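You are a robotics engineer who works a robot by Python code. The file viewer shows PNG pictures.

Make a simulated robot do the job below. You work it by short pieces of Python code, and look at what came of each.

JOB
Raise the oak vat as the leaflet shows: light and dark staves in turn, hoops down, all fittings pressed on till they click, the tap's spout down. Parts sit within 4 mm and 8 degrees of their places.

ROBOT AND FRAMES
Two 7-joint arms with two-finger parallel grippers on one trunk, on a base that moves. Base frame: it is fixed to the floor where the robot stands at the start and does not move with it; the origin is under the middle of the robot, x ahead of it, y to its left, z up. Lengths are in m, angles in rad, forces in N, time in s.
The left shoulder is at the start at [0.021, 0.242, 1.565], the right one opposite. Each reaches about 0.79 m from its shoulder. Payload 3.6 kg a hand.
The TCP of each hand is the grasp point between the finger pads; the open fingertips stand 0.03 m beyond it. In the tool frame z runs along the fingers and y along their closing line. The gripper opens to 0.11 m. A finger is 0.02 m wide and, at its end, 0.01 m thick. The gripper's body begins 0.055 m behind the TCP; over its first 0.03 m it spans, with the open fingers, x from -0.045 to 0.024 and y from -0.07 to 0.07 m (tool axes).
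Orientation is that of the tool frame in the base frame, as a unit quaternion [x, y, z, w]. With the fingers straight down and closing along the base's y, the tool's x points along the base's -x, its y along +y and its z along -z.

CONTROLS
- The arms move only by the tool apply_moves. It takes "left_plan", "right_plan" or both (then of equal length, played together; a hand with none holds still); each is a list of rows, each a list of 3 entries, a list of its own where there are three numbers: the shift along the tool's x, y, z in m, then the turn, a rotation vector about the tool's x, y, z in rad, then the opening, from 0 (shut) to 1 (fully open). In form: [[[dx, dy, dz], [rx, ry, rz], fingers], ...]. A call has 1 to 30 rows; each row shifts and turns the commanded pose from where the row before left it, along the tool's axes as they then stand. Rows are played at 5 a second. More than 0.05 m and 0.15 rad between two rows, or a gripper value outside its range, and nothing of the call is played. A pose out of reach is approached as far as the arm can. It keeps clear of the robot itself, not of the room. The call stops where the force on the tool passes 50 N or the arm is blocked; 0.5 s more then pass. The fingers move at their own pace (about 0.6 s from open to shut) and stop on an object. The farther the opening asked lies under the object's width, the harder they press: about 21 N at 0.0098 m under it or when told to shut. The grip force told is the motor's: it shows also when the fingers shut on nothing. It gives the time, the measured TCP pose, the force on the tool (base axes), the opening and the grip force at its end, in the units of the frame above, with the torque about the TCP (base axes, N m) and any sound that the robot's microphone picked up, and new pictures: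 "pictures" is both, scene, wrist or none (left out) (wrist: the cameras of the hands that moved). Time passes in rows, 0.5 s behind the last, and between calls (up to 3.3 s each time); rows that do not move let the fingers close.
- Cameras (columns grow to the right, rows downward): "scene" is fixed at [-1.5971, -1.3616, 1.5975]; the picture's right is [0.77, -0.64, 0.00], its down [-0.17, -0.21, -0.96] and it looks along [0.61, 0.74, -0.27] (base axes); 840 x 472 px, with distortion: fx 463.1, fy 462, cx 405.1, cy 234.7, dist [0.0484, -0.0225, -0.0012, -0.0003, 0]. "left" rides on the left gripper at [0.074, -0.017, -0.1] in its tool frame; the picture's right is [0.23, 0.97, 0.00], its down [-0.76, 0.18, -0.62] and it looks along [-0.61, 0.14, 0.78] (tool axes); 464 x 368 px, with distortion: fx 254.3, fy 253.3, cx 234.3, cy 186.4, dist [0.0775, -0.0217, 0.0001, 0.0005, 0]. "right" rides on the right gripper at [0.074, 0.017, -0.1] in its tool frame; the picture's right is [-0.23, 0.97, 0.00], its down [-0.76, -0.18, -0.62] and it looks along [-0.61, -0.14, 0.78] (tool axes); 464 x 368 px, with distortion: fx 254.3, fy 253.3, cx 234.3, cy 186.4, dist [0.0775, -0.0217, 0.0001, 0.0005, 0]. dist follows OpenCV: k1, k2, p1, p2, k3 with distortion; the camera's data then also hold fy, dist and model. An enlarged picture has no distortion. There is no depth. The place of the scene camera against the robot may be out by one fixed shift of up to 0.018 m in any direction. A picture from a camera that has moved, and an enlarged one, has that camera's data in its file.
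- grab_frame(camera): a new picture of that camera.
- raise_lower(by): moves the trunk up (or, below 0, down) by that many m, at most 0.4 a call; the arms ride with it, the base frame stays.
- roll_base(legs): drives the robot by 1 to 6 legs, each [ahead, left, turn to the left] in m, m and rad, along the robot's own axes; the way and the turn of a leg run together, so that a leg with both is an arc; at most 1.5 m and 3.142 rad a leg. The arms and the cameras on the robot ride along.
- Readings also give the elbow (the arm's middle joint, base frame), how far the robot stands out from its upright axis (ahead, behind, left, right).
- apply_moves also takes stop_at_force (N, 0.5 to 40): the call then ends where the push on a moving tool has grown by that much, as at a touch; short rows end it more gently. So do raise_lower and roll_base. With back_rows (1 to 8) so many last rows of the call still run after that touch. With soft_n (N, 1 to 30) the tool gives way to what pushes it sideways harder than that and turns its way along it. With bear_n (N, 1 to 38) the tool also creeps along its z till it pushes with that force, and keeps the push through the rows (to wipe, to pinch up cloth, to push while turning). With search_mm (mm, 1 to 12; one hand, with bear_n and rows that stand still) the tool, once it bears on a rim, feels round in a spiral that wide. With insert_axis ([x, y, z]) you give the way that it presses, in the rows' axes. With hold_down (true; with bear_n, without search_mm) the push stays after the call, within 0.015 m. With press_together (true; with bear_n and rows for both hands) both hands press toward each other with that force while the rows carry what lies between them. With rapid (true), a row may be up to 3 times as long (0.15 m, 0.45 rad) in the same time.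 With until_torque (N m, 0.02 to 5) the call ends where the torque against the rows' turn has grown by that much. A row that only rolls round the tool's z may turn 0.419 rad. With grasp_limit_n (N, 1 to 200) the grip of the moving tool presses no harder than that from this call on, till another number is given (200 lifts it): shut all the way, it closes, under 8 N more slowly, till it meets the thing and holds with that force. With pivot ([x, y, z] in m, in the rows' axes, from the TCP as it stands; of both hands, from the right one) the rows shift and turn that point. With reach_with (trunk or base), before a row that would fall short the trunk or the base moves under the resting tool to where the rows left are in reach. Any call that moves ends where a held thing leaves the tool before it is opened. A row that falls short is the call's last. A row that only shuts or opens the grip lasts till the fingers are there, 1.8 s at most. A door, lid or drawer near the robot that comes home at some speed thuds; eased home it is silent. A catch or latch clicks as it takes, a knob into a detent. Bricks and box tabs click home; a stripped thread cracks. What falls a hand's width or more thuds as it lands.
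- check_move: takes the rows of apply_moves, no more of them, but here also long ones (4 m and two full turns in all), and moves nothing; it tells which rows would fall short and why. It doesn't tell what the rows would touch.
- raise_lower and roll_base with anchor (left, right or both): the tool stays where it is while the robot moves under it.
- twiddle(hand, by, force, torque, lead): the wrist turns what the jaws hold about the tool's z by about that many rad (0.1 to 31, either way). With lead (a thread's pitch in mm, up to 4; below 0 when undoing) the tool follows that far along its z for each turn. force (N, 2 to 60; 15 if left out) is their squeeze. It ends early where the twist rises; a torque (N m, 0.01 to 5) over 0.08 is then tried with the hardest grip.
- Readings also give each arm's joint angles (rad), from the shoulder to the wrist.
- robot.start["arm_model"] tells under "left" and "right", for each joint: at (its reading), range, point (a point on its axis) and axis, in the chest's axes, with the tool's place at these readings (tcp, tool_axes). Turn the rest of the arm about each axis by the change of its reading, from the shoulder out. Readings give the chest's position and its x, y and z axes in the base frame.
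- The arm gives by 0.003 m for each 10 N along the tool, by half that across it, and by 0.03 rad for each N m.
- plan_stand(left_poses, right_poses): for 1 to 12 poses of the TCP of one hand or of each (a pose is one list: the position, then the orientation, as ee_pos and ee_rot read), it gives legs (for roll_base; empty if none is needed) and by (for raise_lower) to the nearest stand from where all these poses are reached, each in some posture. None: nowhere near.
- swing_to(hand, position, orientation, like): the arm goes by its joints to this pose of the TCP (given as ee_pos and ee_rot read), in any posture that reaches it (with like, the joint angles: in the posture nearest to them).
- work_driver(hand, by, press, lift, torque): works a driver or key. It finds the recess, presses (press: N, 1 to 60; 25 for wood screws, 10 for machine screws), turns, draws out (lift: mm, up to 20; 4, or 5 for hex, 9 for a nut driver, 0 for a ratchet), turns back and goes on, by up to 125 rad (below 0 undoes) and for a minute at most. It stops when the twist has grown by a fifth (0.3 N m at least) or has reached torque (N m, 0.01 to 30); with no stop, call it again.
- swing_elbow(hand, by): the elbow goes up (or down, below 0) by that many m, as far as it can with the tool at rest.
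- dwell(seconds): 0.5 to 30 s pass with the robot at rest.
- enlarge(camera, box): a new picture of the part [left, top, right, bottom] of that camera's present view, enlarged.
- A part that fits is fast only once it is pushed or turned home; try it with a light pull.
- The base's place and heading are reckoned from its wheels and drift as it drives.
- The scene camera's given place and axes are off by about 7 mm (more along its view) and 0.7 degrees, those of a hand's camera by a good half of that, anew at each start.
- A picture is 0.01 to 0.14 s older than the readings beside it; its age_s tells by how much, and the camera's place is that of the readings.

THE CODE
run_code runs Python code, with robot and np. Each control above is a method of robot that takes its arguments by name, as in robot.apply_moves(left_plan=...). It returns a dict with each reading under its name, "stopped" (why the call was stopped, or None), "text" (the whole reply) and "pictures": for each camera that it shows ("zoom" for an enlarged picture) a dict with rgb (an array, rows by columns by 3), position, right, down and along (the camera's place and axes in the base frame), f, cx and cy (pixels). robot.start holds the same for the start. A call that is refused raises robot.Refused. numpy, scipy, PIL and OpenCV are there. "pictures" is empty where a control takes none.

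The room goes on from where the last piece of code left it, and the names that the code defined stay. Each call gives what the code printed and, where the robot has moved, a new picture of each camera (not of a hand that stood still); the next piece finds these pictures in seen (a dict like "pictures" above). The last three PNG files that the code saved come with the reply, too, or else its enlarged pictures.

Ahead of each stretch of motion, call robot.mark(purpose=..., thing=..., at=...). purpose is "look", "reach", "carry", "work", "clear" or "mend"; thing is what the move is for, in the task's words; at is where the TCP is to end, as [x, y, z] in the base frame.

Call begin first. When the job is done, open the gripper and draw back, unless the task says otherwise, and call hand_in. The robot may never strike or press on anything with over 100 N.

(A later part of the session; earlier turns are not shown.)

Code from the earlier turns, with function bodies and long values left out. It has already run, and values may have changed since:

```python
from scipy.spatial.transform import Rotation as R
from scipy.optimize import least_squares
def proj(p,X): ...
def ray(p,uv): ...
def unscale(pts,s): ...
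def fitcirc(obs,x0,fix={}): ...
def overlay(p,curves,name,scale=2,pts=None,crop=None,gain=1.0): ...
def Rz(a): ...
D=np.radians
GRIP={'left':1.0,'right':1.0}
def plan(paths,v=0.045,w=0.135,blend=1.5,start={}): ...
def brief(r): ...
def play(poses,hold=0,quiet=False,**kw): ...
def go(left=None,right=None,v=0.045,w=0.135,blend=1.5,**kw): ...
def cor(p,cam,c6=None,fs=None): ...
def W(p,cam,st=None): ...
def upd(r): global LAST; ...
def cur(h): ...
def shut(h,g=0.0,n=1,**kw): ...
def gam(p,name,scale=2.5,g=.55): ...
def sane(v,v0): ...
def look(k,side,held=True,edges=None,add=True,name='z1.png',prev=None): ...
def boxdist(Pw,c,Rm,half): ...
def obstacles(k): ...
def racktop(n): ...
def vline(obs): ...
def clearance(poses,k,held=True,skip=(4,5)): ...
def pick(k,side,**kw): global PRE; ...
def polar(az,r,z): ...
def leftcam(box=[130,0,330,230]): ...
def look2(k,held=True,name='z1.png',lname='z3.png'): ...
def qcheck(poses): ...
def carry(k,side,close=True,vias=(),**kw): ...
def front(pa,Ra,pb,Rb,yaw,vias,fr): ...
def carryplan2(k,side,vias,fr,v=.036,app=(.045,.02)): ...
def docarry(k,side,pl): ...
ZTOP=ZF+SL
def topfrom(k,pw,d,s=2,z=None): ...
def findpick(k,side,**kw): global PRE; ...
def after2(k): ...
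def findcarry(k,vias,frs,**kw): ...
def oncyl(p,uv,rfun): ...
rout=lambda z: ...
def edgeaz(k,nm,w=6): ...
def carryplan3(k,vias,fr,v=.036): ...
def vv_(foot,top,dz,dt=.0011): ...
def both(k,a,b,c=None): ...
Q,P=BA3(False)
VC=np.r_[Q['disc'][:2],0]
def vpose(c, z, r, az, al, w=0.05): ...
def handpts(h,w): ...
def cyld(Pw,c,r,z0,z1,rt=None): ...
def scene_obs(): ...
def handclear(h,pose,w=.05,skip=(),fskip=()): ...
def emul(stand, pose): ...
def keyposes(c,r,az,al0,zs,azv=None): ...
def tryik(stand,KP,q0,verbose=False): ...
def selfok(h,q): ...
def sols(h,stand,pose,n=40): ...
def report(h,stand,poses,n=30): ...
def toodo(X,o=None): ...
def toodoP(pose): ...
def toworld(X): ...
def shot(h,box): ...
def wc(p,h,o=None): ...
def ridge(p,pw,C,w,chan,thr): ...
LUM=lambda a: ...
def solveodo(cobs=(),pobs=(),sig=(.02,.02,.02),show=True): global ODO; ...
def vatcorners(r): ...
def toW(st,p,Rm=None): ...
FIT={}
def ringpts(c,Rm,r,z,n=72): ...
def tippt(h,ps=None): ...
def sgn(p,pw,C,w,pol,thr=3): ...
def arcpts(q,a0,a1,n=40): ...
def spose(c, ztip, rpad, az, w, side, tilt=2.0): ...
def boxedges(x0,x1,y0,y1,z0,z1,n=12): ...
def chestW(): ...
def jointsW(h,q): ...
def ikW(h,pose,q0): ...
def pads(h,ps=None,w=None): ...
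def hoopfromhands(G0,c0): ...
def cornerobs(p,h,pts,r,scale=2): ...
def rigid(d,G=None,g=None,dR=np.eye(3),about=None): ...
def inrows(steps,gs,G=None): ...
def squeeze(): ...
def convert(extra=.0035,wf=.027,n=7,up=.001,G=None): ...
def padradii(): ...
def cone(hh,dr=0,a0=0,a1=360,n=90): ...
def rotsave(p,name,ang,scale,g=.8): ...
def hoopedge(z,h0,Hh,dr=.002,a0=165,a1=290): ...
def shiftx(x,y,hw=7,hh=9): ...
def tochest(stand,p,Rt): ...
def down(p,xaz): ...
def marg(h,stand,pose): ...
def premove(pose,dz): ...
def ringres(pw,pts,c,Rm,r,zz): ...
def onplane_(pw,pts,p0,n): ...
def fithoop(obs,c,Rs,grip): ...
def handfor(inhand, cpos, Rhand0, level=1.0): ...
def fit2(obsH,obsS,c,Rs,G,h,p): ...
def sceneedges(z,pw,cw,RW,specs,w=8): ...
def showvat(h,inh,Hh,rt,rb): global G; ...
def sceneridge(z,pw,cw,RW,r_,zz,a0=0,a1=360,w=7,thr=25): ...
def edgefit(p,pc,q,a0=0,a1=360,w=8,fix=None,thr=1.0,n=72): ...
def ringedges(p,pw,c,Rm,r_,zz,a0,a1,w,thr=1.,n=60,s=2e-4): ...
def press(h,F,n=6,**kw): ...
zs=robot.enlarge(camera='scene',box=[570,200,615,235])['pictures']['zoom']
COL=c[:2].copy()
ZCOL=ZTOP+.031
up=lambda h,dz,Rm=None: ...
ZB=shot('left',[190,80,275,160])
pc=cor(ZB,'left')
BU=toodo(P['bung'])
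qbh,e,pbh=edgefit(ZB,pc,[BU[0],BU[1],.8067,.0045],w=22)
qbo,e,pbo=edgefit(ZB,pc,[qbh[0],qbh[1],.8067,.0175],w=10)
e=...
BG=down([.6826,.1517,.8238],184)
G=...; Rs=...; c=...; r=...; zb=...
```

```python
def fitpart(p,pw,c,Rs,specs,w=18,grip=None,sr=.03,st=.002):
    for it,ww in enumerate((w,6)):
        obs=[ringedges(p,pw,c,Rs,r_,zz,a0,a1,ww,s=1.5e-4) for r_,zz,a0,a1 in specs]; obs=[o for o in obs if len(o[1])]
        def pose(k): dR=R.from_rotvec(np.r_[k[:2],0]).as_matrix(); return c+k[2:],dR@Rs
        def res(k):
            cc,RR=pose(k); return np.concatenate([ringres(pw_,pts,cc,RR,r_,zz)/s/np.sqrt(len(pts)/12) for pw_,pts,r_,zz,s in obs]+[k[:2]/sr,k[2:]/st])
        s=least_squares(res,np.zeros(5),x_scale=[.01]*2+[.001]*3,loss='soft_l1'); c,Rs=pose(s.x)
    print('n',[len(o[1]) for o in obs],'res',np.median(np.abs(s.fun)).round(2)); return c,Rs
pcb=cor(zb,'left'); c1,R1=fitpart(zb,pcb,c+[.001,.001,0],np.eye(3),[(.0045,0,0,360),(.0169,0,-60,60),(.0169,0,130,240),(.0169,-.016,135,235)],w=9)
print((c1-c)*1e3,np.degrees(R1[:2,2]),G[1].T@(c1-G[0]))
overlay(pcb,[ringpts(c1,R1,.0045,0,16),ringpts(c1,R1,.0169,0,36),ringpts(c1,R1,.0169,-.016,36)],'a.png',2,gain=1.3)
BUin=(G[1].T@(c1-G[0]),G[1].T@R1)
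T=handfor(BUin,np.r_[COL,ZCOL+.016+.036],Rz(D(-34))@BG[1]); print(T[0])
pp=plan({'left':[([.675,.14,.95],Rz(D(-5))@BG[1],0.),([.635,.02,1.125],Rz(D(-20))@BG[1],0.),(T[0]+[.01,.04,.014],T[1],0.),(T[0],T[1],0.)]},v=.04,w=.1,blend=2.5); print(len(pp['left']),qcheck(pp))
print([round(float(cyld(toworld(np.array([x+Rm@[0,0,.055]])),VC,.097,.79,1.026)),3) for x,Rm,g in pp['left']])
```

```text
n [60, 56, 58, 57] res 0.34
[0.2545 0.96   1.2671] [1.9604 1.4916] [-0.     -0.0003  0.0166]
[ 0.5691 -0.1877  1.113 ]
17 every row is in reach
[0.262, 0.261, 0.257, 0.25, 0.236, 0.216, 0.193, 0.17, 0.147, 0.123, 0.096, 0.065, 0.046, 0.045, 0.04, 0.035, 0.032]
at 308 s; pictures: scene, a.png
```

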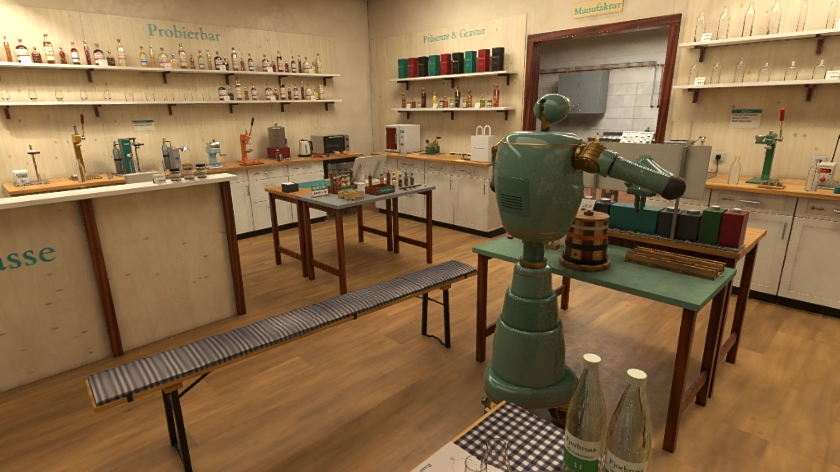

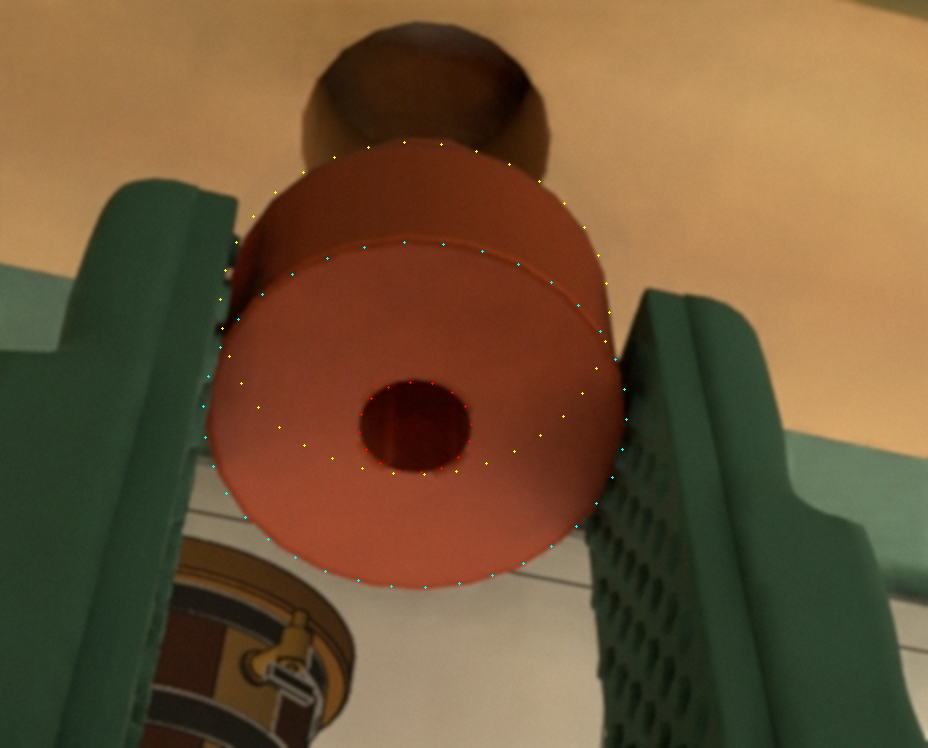

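```python
c1,R1=fitpart(zb,pcb,c1,Rs,[(.0045,0,0,360),(.0169,0,-60,60),(.0169,0,130,240)],w=6,sr=1e-4); BUin=(G[1].T@(c1-G[0]),G[1].T@R1); print(BUin[0])
T=handfor(BUin,np.r_[COL,ZCOL+.016+.036],Rz(D(-34))@BG[1])
pp=plan({'left':[([.675,.14,.95],Rz(D(-5))@BG[1],0.),([.635,.02,1.125],Rz(D(-20))@BG[1],0.),(T[0]+[.01,.04,.014],T[1],0.),(T[0],T[1],0.)]},v=.04,w=.1,blend=2.5)
r=play(pp,pictures='wrist')
G=cur('left'); c=G[0]+G[1]@BUin[0]; Rs=G[1]@BUin[1]; print(c,np.degrees(Rs[:2,2]))
zb=shot('left',[165,80,300,205]); pcb=cor(zb,'left')
overlay(pcb,[ringpts(c,Rs,.0045,0,16),ringpts(c,Rs,.0169,0,36),arcpts([*COL,ZCOL,.0125],0,360,30),arcpts([*COL,ZCOL,.0231],0,360,40),arcpts([*COL,ZCOL-.0197,.0231],0,360,40)],'a.png',2,gain=1.3)
zs=robot.enlarge(camera='scene',box=[572,185,606,220])['pictures']['zoom']; pws=W(zs,'scene')
overlay(pws,[toworld(ringpts(c,Rs,.0169,0,24)),toworld(ringpts(c,Rs,.0169,-.016,24)),toworld(arcpts([*COL,ZCOL,.0231],0,360,30))],'z.png',1.6,gain=1.3)
```

```text
n [60, 60, 57] res 0.22
[-0.0015 -0.      0.0188]
t=311.3 stopped=None
 left p=[ 0.5668 -0.1879  1.116 ] F=[-0.4, 1.0, -0.2] M=[0.02, -0.01, 0.01] w=0.0330 gf=20.9 q=[ 1.24  0.06 -1.34  1.77  2.09 -2.33  2.02]
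 right p=[ 0.5573 -0.4323  1.1054] F=[-0.6, 0.1, 0.6] M=[-0.01, 0.01, -0.03] w=0.0109 gf=0.0 q=[ 0.81  1.08 -0.82  2.19  2.09 -2.22  1.74] 
 left joints allow a turn about the tool's z of: [5.236, -2.094]
 err left [-1.8 -0.6  0.8] mm [-0.17 -0.31  0.17] deg; rows 16
[ 0.5679 -0.1885  1.0972] [-0.3135  0.165 ]
at 311 s; pictures: scene, left, a.png, z.png
```

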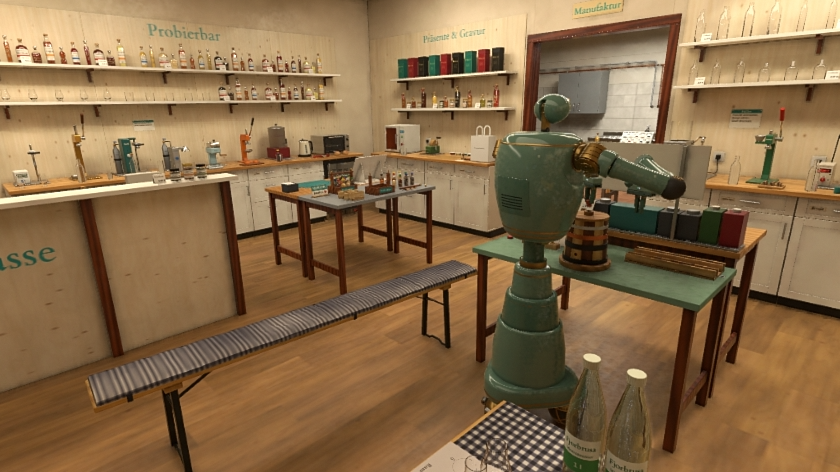

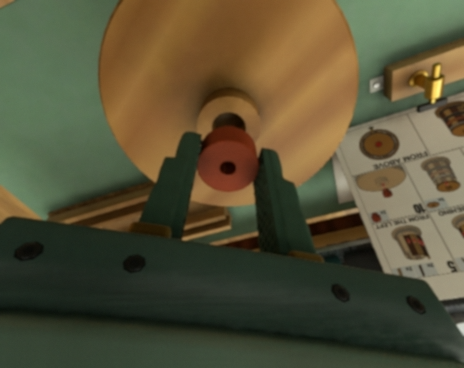

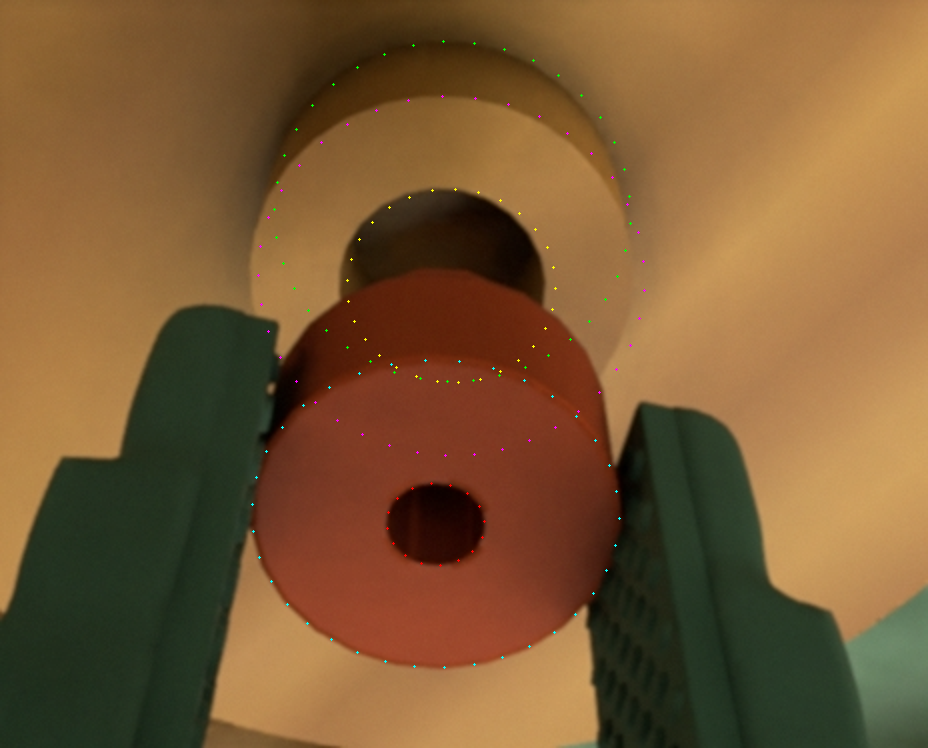

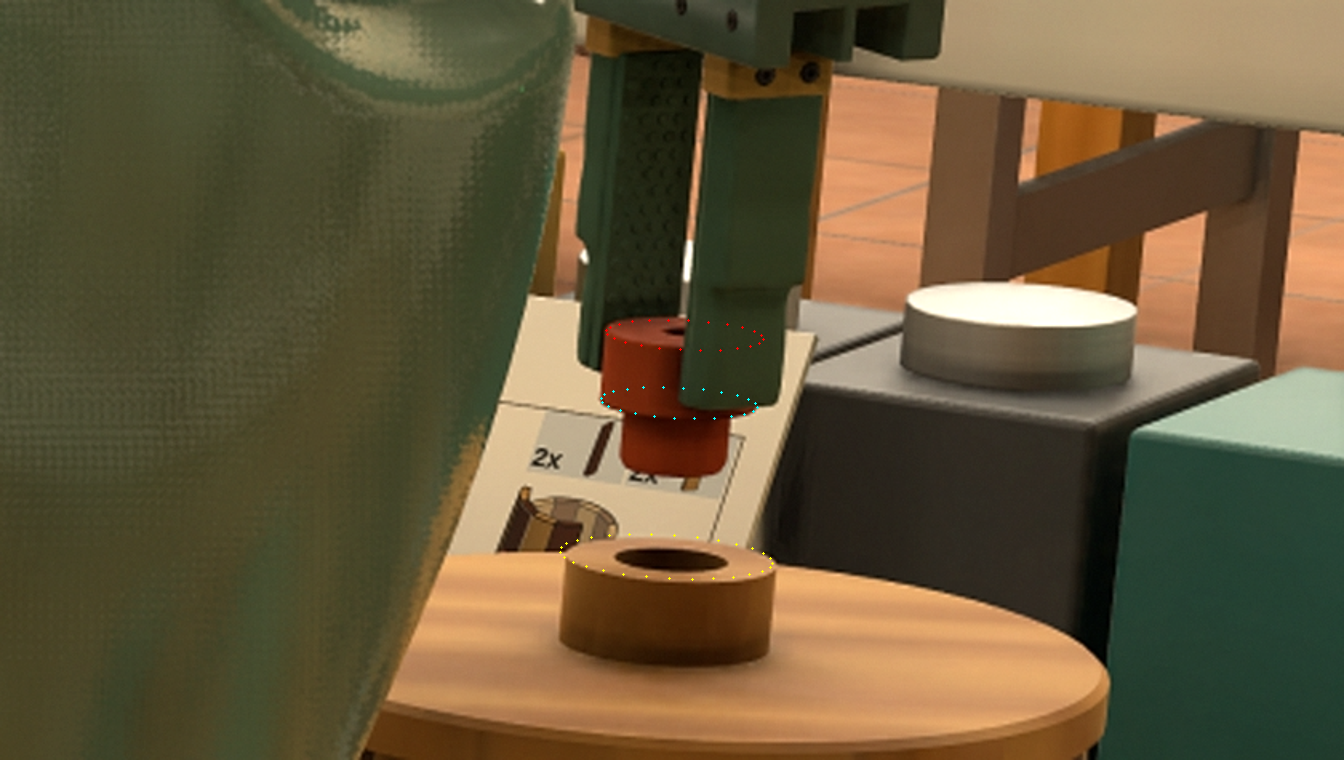

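```python
qcl,e,_=edgefit(zb,pcb,[*COL,ZCOL,.0231],60,240,8,{'z':ZCOL}); qch,e2,_=edgefit(zb,pcb,[qcl[0],qcl[1],ZCOL,.0125],65,235,6,{'z':ZCOL}); print(qcl,e,qch,e2,COL)
CL=(qcl[:2]+qch[:2])/2; CL=.75*CL+.25*COL
T=handfor(BUin,np.r_[CL,ZCOL+.016],T[1]); print(T[0])
r=go(left=[(T[0]+[0,0,.022],T[1],0.),(T[0]+[0,0,-.002],T[1],0.)],v=.004,w=.05,blend=.8,stop_at_force=8,pictures='wrist')
def state(h,inh):
    G=cur(h); c=G[0]+G[1]@inh[0]; Rs=G[1]@inh[1]; print('part',c.round(4),'tilt',np.degrees(Rs[:2,2]).round(2)); return c,Rs
c,Rs=state('left',BUin); print('gap',c[2]-ZCOL-.016)
zs=robot.enlarge(camera='scene',box=[572,185,606,220])['pictures']['zoom']; gam(zs,'z.png',1.6,.7)
```

```text
[ 0.5692 -0.1889  1.0444  0.0231] 6.071788858558145e-05 [ 0.569  -0.1889  1.0444  0.0123] 3.4234382863017526e-05 [ 0.5696 -0.1878]
[ 0.5681 -0.188   1.0792]
t=314.0 stopped=stopped in row 11 (left hand): the force on the tool changed by as much as was asked; the commanded pose now lies on the row's line, as far along as the tool got
 left p=[ 0.5685 -0.1865  1.0847] F=[1.1, -1.5, -4.1] M=[0.0, 0.01, -0.02] w=0.0330 gf=21.3 q=[ 1.15  0.07 -1.34  1.73  1.99 -2.3   1.95]
 right p=[ 0.5573 -0.4326  1.1052] F=[0.9, -0.2, -0.5] M=[0.01, 0.0, 0.01] w=0.0109 gf=0.1 q=[ 0.81  1.08 -0.82  2.19  2.09 -2.22  1.74] 
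 left joints allow a turn about the tool's z of: [5.236, -1.222] | stopped in row 11 (left hand): the force on the tool changed by as much as was asked; the commanded pose now lies on the row's line, as far along as the tool got
 err left [0.7 0.9 7.2] mm [0.01 0.22 0.01] deg; rows 11
part [ 0.5698 -0.1877  1.0656] tilt [ 0.22 -0.01]
gap 0.005219052462654986
at 314 s; pictures: scene, left, z.png
```

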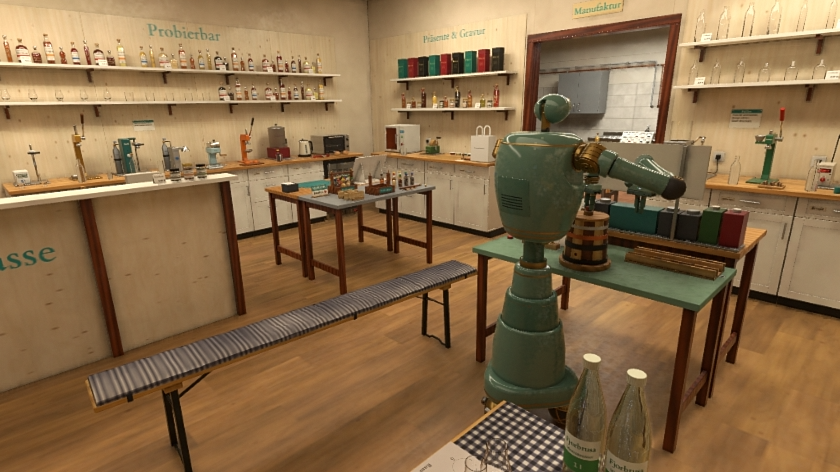

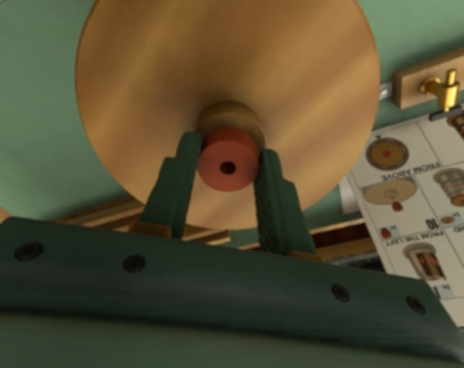

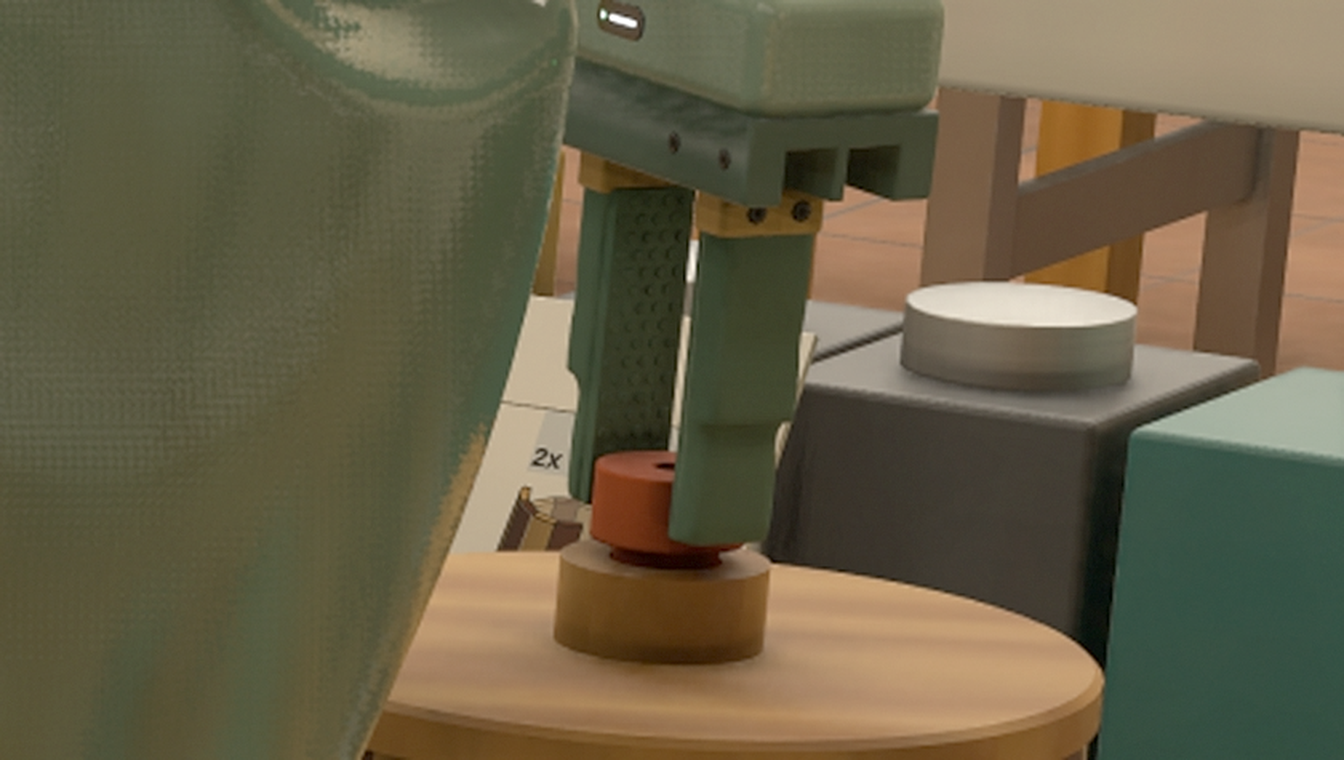

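```python
robot.mark(purpose='work',thing='bung',at=list(map(float,T[0])))
G=cur('left'); d=G[1].T@np.array([.0004,-.0005,0])
r=upd(robot.apply_moves(left_plan=[[list(map(float,d)),[0,0,0],0.]]*2+[[[0,0,0],[0,0,0],0.]]*6,bear_n=24,pictures='wrist')); brief(r)
c,Rs=state('left',BUin); print('gap',c[2]-ZCOL-.016)
zs=robot.enlarge(camera='scene',box=[572,185,606,220])['pictures']['zoom']; gam(zs,'z.png',1.6,.7)
```

```text
t=315.8 stopped=None
 left p=[ 0.5701 -0.187   1.0759] F=[1.0, 1.7, 19.4] M=[0.02, -0.01, -0.01] w=0.0333 gf=21.3 q=[ 1.13  0.07 -1.35  1.72  1.95 -2.28  1.93]
 right p=[ 0.5579 -0.4316  1.1051] F=[0.2, 0.4, 0.2] M=[0.02, -0.04, 0.02] w=0.0109 gf=0.0 q=[ 0.81  1.08 -0.82  2.19  2.08 -2.22  1.74] 
 left joints allow a turn about the tool's z of: [5.061, -1.222] | heard: snap
part [ 0.5708 -0.1879  1.057 ] tilt [-0.02  0.01]
gap -0.003370336049614661
at 316 s; pictures: scene, left, z.png
```

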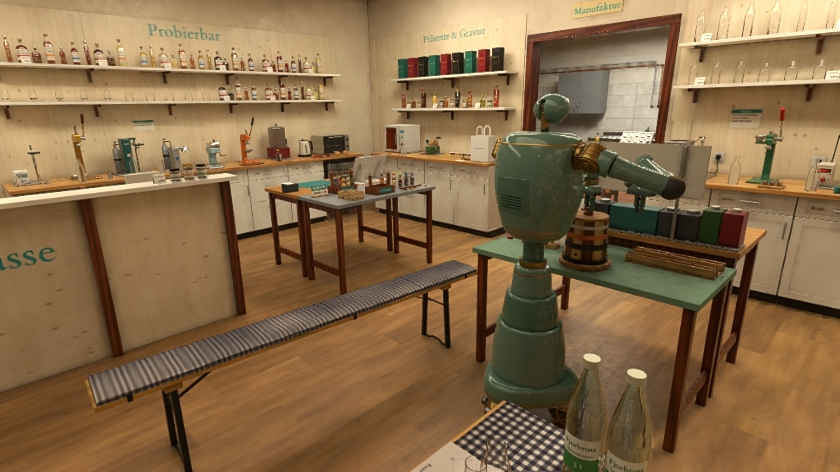

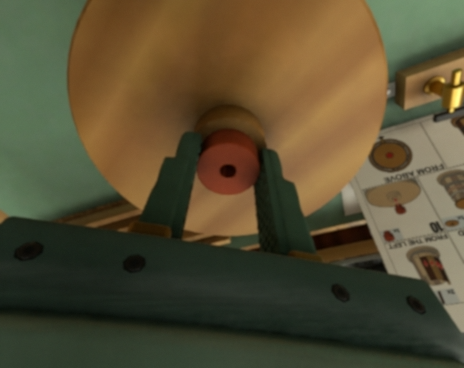

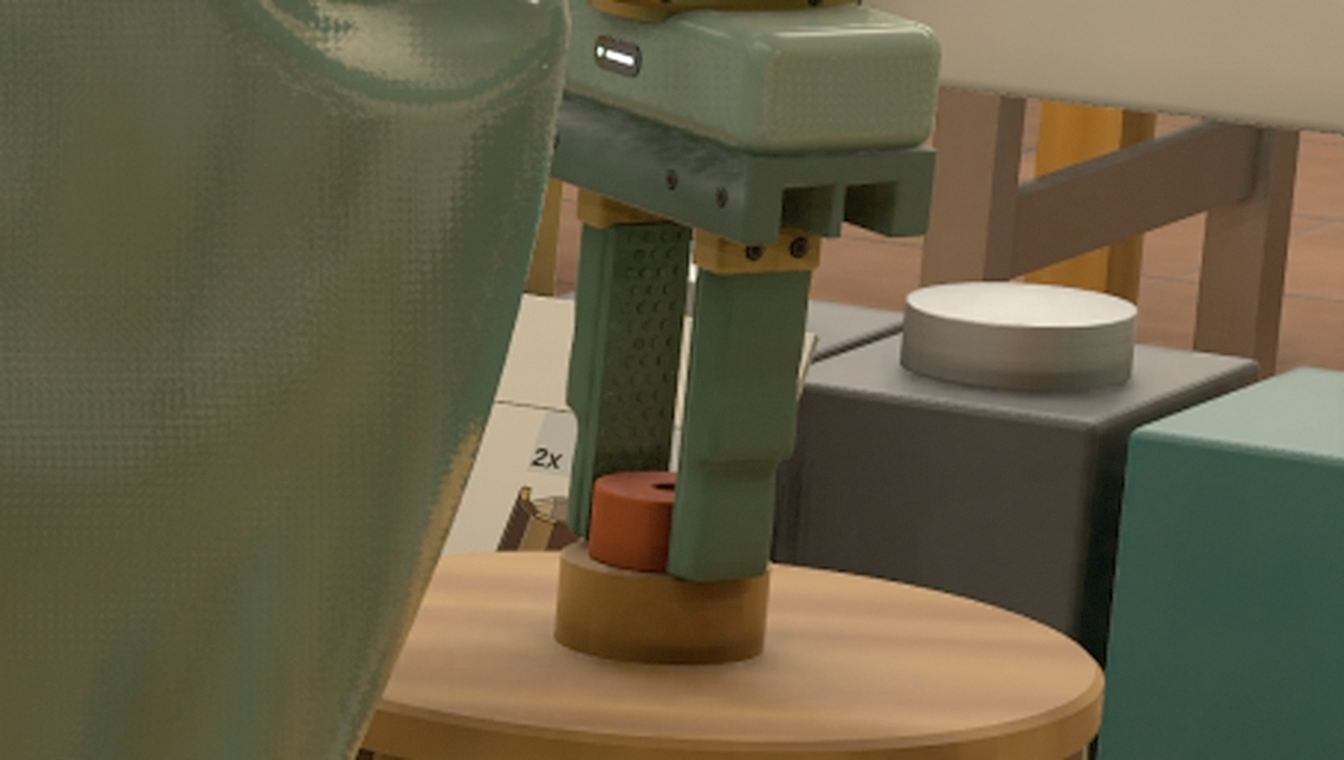

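```python
def letgo(h,dz,g,d=None):
    Rm=cur(h)[1]; v=list(map(float,Rm.T@(np.array([0,0,dz]) if d is None else np.array(d))/2)); g0=GRIP[h]
    r=upd(robot.apply_moves(**{h+'_plan':[[v,[0,0,0],g0],[v,[0,0,0],g0],[[0,0,0],[0,0,0],g]]})); GRIP[h]=g; brief(r); return r
robot.mark(purpose='clear',thing='bung',at=[0.570,-0.187,1.11])
r=letgo('left',.0095,.45)
LK=toodo(P['locktop']); LKH=down([LK[0],LK[1],.905],190); G=cur('left')
robot.mark(purpose='reach',thing='airlock',at=[float(LK[0]),float(LK[1]),.852])
pp=plan({'left':[(G[0]+[0,0,.032],None,.45),(G[0]+[.03,.11,.035],Rz(D(12))@G[1],.45),([.665,.19,1.0],LKH[1],.5),(LKH[0],LKH[1],.5)]},v=.042,w=.11,blend=2); print(len(pp['left']),qcheck(pp))
r=play(pp,pictures='wrist')
ZK=shot('left',[170,60,295,200]); pck=cor(ZK,'left')
overlay(pck,[arcpts([LK[0],LK[1],.851,.0165],0,360,36),arcpts([LK[0],LK[1],.806,.0165],0,360,36),arcpts([LK[0],LK[1],.790,.008],0,360,20)],'a.png',2,gain=1.3)
zs=robot.enlarge(camera='scene',box=[572,185,606,220])['pictures']['zoom']; gam(zs,'z.png',1.6,.7)
```

```text
t=316.7 stopped=None
 left p=[ 0.5706 -0.1862  1.0756] F=[0.8, -0.6, -0.4] M=[0.03, 0.0, -0.01] w=0.0489 gf=0.0 q=[ 1.14  0.07 -1.35  1.73  1.95 -2.28  1.93]
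 right p=[ 0.5573 -0.4327  1.1068] F=[0.1, 0.0, -1.2] M=[0.02, 0.0, 0.01] w=0.0109 gf=0.0 q=[ 0.81  1.08 -0.82  2.19  2.09 -2.22  1.74] 
 left joints allow a turn about the tool's z of: [5.236, -1.222]
17 every row is in reach
t=320.5 stopped=None
 left p=[0.6798 0.2275 0.9058] F=[-0.2, 0.7, 0.2] M=[-0.02, -0.02, 0.0] w=0.0544 gf=0.1 q=[ 0.62  0.89 -0.92  1.46  1.49 -1.58  1.15]
 right p=[ 0.5574 -0.4324  1.1066] F=[-0.8, 0.7, -1.2] M=[0.02, 0.01, -0.03] w=0.0109 gf=0.1 q=[ 0.81  1.08 -0.82  2.19  2.08 -2.22  1.74] 
 left joints allow a turn about the tool's z of: [4.189, -1.745]
 err left [2.2 0.9 0.9] mm [ 0.2  -0.05 -0.48] deg; rows 16
at 320 s; pictures: scene, left, a.png, z.png
```

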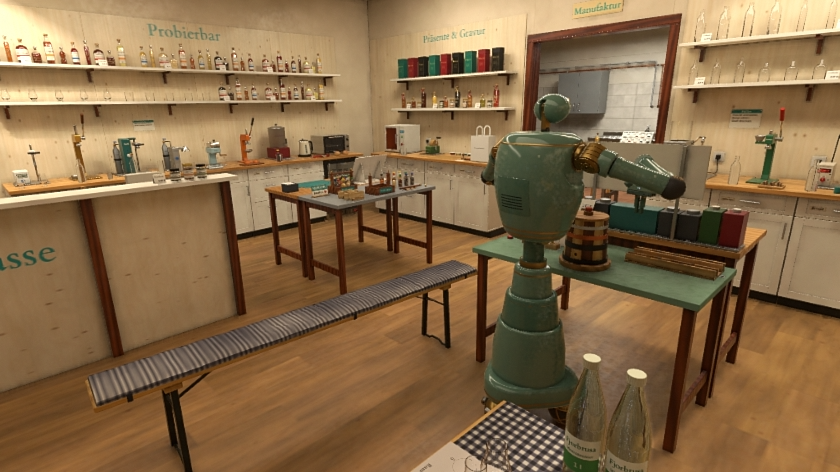

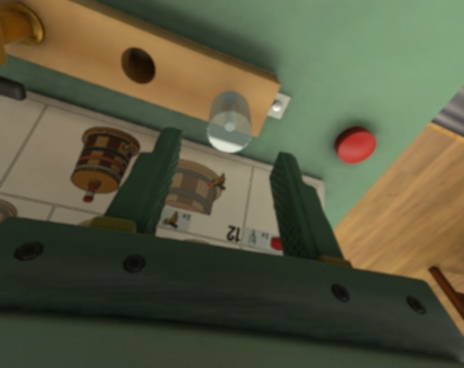

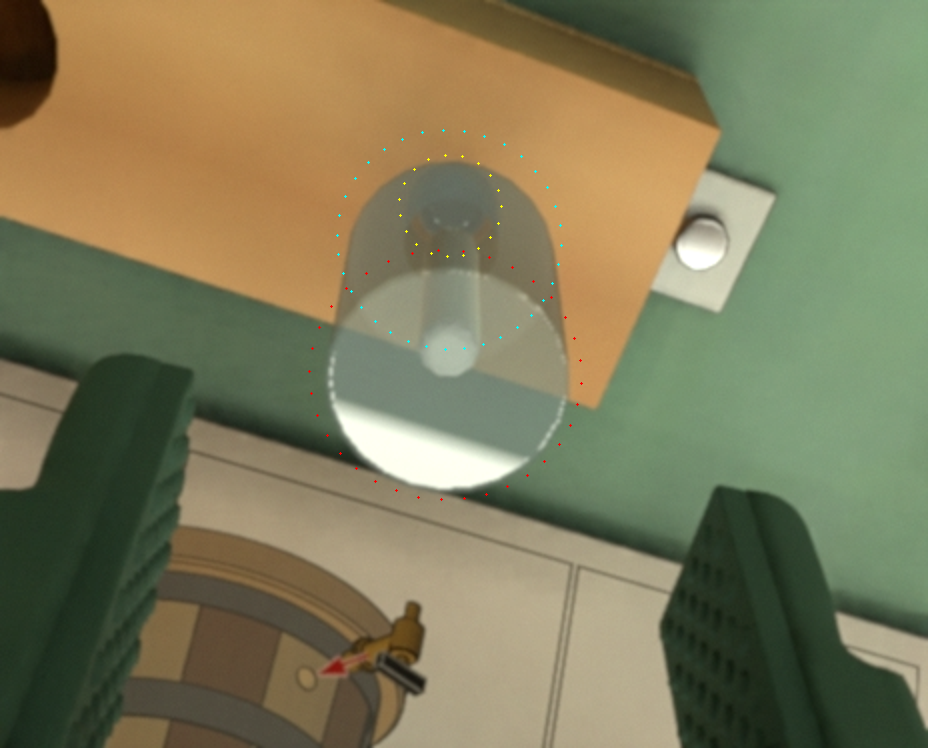

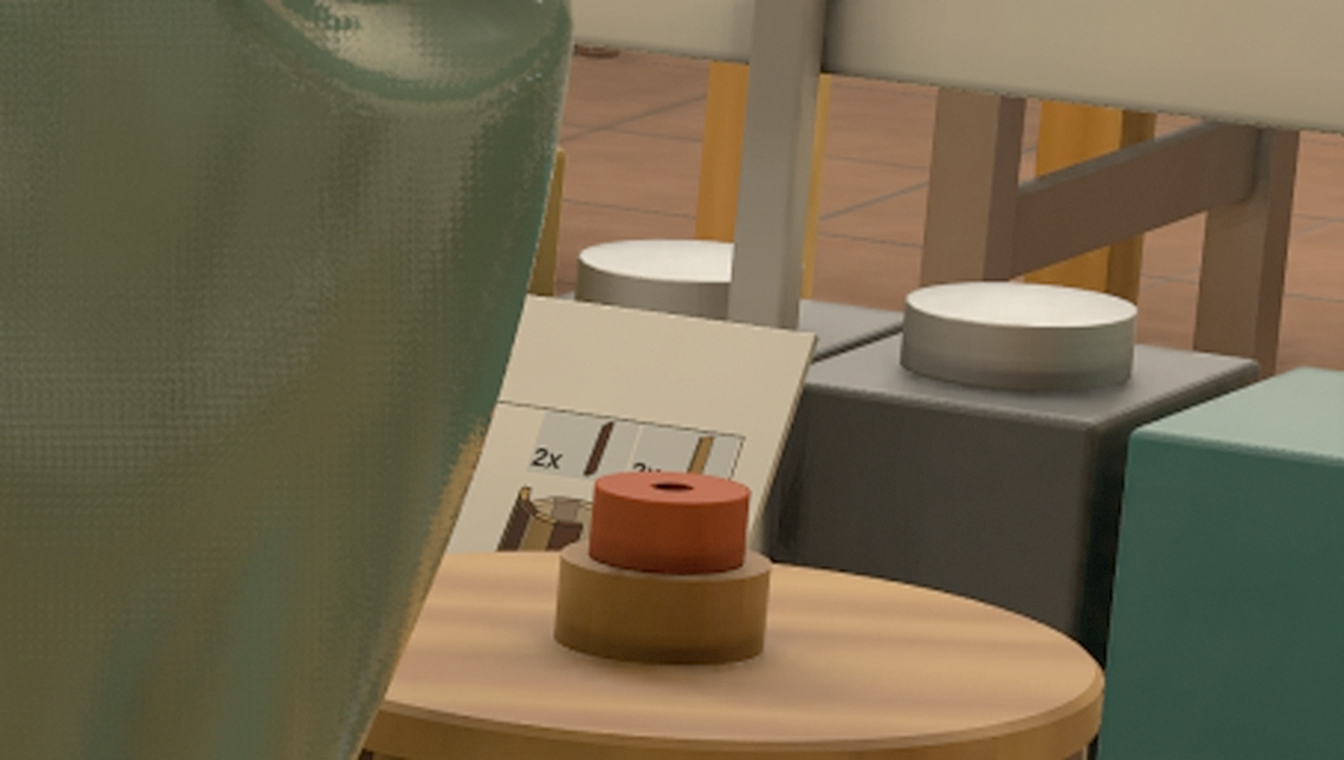

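```python
pwk=wc(ZK,'left')
k1=unscale(np.array([(447,269),(385,283),(340,325),(329,375),(345,435),(395,478),(447,490),(505,476),(550,438),(569,380),(552,320),(505,281)],float),2)
k2=unscale(np.array([(253,487),(275,440),(330,398),(410,378),(465,393),(490,445),(470,500),(415,545),(340,563),(280,540)],float),2)
qk,e=fitcirc([(pwk,k1),(FIT['L6'],k2)],[.678,.232,.851,.0145]); print(qk,e,toodo(qk[:3]))
qk1,e=fitcirc([(pck,k1)],[.678,.227,qk[2],.0145],{'z':qk[2]}); print(qk1,e)
print('body foot',fitcirc([(pck,unscale(np.array([(358,212),(395,174),(450,160),(505,175),(543,215)],float),2))],[*qk1[:2],.81,qk1[3]],{'x':qk1[0],'y':qk1[1],'r':qk1[3]}))
print('foot L6',fitcirc([(FIT['L6'],unscale(np.array([(206,250),(222,222),(255,211),(282,224),(210,275)],float),2))],[*qk[:2],.79,.007],{'z':.7905}))
```

```text
[0.6782 0.2319 0.8527 0.0145] 0.00045948347029203226 [0.6774 0.2262 0.8527]
[0.6769 0.2263 0.8527 0.0145] 0.00011441254286204113
body foot (array([0.6769, 0.2263, 0.8144, 0.0145]), 0.00014011830794203212)
foot L6 (array([0.6791, 0.2321, 0.7905, 0.0067]), 0.0001310712940167453)
at 320 s; pictures: none, as the robot has not moved
```

```python
KG=down([.6773,.2263,.855],190)
r=go(left=[(KG[0]+[0,0,.03],KG[1],.42),(KG[0],KG[1],.4)],v=.014,w=.1,blend=1,stop_at_force=5)
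if not r['stopped']:
    r=shut('left',0.,2); brief(r); GP=cur('left'); print((GP[0]-KG[0])*1e3,np.degrees(R.from_matrix(GP[1]@KG[1].T).as_rotvec()))
    robot.mark(purpose='carry',thing='airlock',at=[float(COL[0]),float(COL[1]),1.125])
    r=play(plan({'left':[(KG[0]+[0,0,.035],KG[1],0.)]},v=.012,blend=1,start={'left':KG}),pictures='wrist',stop_at_force=12)
    G=cur('left'); Rs=G[1]@GP[1].T; c=G[0]+Rs@(np.array([.6773,.2263,.8527])-GP[0])
    zb=shot('left',[170,80,295,225]); overlay(cor(zb,'left'),[ringpts(c,Rs,.0145,0,36),ringpts(c,Rs,.0145,-.0383,36),ringpts(c,Rs,.0067,-.0622,16),ringpts(c,Rs,.004,-.077,12)],'a.png',2,gain=1.3)
```

```text
t=323.1 stopped=None
 left p=[0.6774 0.2255 0.855 ] F=[-0.4, 0.3, -0.1] M=[0.04, -0.03, -0.04] w=0.0449 gf=0.0 q=[ 0.58  0.8  -0.93  1.3   1.39 -1.46  1.05]
 right p=[ 0.5574 -0.4324  1.1066] F=[0.2, 0.9, -0.2] M=[0.0, 0.02, 0.01] w=0.0109 gf=0.1 q=[ 0.81  1.08 -0.82  2.19  2.08 -2.22  1.74] 
 left joints allow a turn about the tool's z of: [4.014, -1.92]
 err left [ 0.3 -0.9 -0.2] mm [0.13 0.23 0.02] deg; rows 5
t=323.9 stopped=None
 left p=[0.6776 0.2256 0.8549] F=[0.2, 0.1, -0.2] M=[0.02, 0.0, 0.0] w=0.0291 gf=21.4 q=[ 0.58  0.8  -0.93  1.3   1.39 -1.46  1.05]
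 right p=[ 0.5574 -0.4325  1.1066] F=[0.8, 1.1, 0.3] M=[0.0, 0.04, -0.01] w=0.0109 gf=0.1 q=[ 0.81  1.08 -0.82  2.19  2.08 -2.22  1.74] 
 left joints allow a turn about the tool's z of: [4.014, -1.92]
[ 0.5017 -0.8069 -0.2723] [0.1982 0.265  0.0193]
t=325.6 stopped=None
 left p=[0.6775 0.2249 0.8909] F=[0.1, -0.9, -0.8] M=[-0.01, 0.01, 0.04] w=0.0291 gf=20.9 q=[ 0.6   0.87 -0.92  1.43  1.46 -1.55  1.14]
 right p=[ 0.5575 -0.4324  1.1066] F=[1.0, 0.4, -0.1] M=[0.01, 0.01, 0.01] w=0.0109 gf=0.1 q=[ 0.81  1.08 -0.82  2.19  2.08 -2.22  1.74] 
 left joints allow a turn about the tool's z of: [4.014, -1.92]
 err left [ 0.1 -1.7  1.1] mm [0.09 0.22 0.02] deg; rows 4
at 326 s; pictures: scene, left, a.png
```

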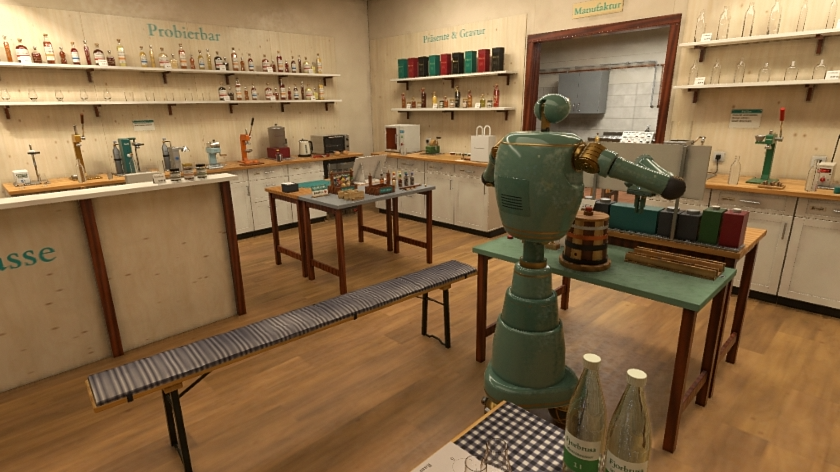

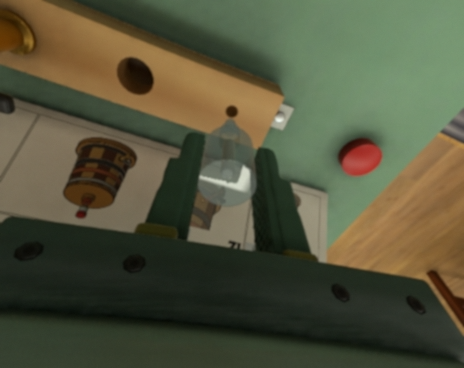

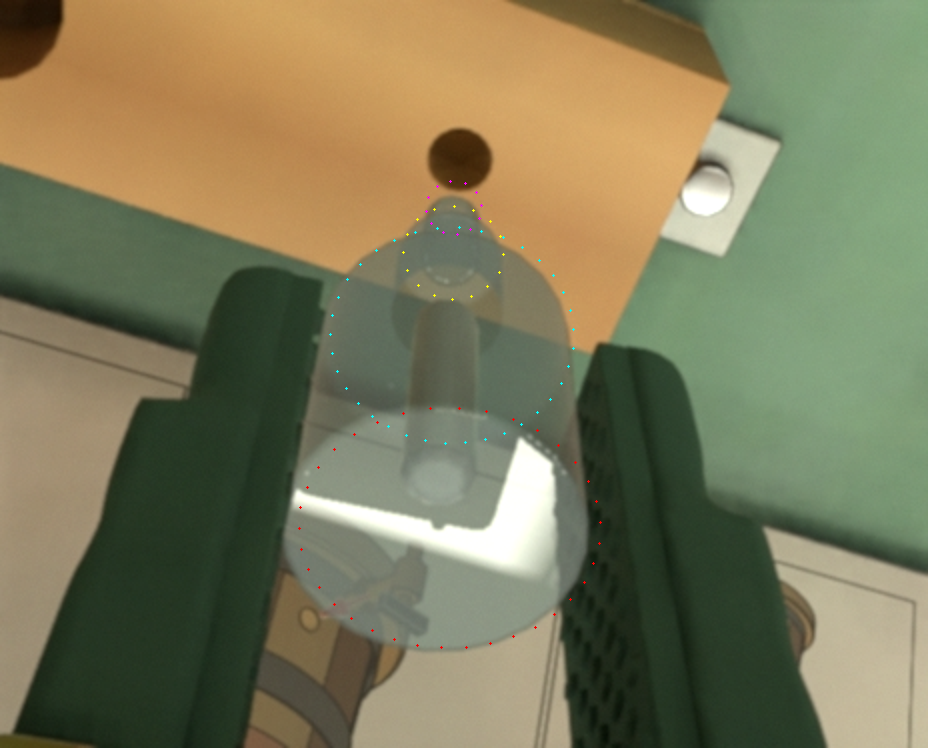

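```python
pcb=cor(zb,'left')
ktop=unscale(np.array([(440,407),(370,423),(310,470),(284,535),(310,600),(370,640),(440,652),(510,637),(565,595),(587,530),(560,460),(505,420)],float),2)
kfoot=unscale(np.array([(330,300),(370,251),(500,238),(548,275),(568,320)],float),2)
def fitpts(obs,c,Rs,sr=.03,st=.002):
    def pose(k): dR=R.from_rotvec(np.r_[k[:2],0]).as_matrix(); return c+k[2:],dR@Rs
    def res(k):
        cc,RR=pose(k); return np.concatenate([ringres(pw_,pts,cc,RR,r_,zz)/s for pw_,pts,r_,zz,s in obs]+[k[:2]/sr,k[2:]/st])
    s=least_squares(res,np.zeros(5),x_scale=[.01]*2+[.001]*3,loss='soft_l1'); print('res',np.median(np.abs(s.fun)).round(2)); return pose(s.x)
c1,R1=fitpts([(pcb,ktop,.0145,0,2e-4),(pcb,kfoot,.0145,-.0383,2e-4)],c,Rs,sr=.006,st=np.array([.002,.002,.0004]))
KIN=(G[1].T@(c1-G[0]),G[1].T@R1); print(KIN[0],np.degrees(R1[:2,2]))
overlay(pcb,[ringpts(c1,R1,.0145,0,36),ringpts(c1,R1,.0145,-.0383,36),ringpts(c1,R1,.0067,-.0622,16),ringpts(c1,R1,.0036,-.073,12)],'a.png',2,gain=1.3)
BH=np.array([.5700,-.1878]); ZBU=ZCOL+.016
T=handfor(KIN,np.r_[BH,ZBU+.0622+.025],Rz(D(-40))@KG[1]); print(T[0])
pp=plan({'left':[([.67,.20,.98],Rz(D(-6))@KG[1],0.),([.63,.03,1.16],Rz(D(-22))@KG[1],0.),(T[0]+[.01,.04,.012],T[1],0.),(T[0],T[1],0.)]},v=.04,w=.1,blend=2.5); print(len(pp['left']),qcheck(pp))
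print([round(float(cyld(toworld(np.array([x+Rm@[0,0,.078]])),VC,.097,.79,1.026)),3) for x,Rm,g in pp['left']])
```

```text
res 0.85
[ 0.0005 -0.0003  0.0012] [ 0.1879 -0.4348]
[ 0.5706 -0.1877  1.1487]
18 every row is in reach
[0.33, 0.328, 0.321, 0.309, 0.291, 0.266, 0.239, 0.211, 0.183, 0.158, 0.133, 0.104, 0.075, 0.057, 0.056, 0.052, 0.047, 0.045]
at 326 s; pictures: scene, a.png
```

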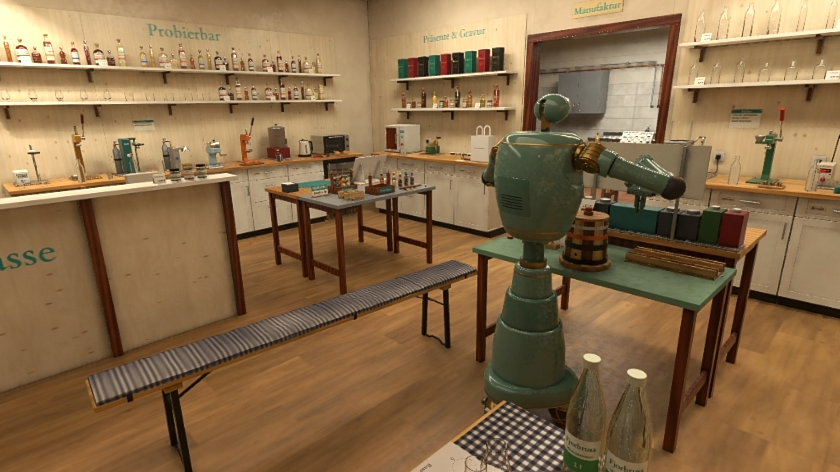

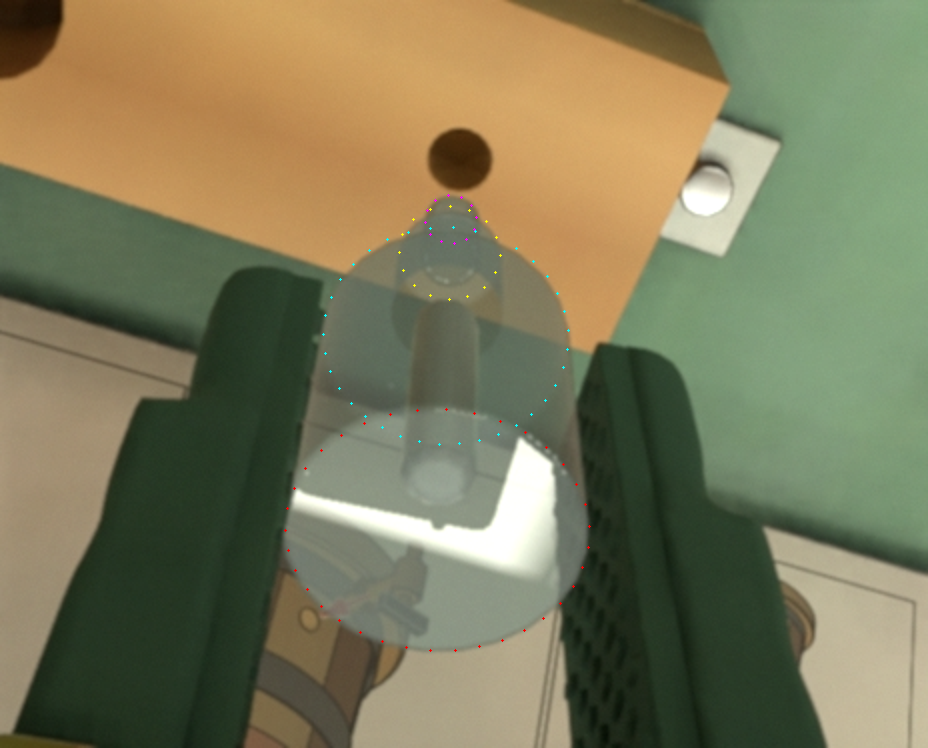

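```python
FIT['L_cap2']=wc(shot('left',[320,120,400,195]),'left')
r=play(pp,pictures='wrist')
c,Rs=state('left',KIN)
zb=shot('left',[195,85,270,160]); pcb=cor(zb,'left')
overlay(pcb,[ringpts(c,Rs,.0036,-.073,12),arcpts([*BH,ZBU,.0045],0,360,20),arcpts([*BH,ZBU,.0169],0,360,40)],'a.png',2,gain=1.3)
zs=robot.enlarge(camera='scene',box=[576,185,604,213])['pictures']['zoom']; pws=W(zs,'scene')
overlay(pws,[toworld(ringpts(c,Rs,.0036,-.073,12)),toworld(ringpts(c,Rs,.0067,-.0622,12)),toworld(ringpts(c,Rs,.0145,-.0383,20)),toworld(arcpts([*BH,ZBU,.0169],0,360,30)),toworld(arcpts([*BH,ZBU,.0045],0,360,9))],'z.png',1.8,gain=1.2)
```

```text
t=329.6 stopped=None
 left p=[ 0.5718 -0.1863  1.1467] F=[0.4, -0.3, 0.5] M=[0.04, -0.02, 0.04] w=0.0287 gf=21.1 q=[ 1.34  0.08 -1.34  1.77  2.18 -2.3   2.02]
 right p=[ 0.5575 -0.4325  1.1065] F=[0.1, 0.0, 0.4] M=[-0.01, 0.0, 0.0] w=0.0109 gf=0.0 q=[ 0.81  1.08 -0.82  2.19  2.08 -2.22  1.74] 
 left joints allow a turn about the tool's z of: [5.236, -2.094]
 err left [ 1.1  0.6 -1.9] mm [-0.15  0.18  0.12] deg; rows 17
part [ 0.5711 -0.1872  1.1457] tilt [0.18 0.15]
at 330 s; pictures: scene, left, a.png, z.png
```

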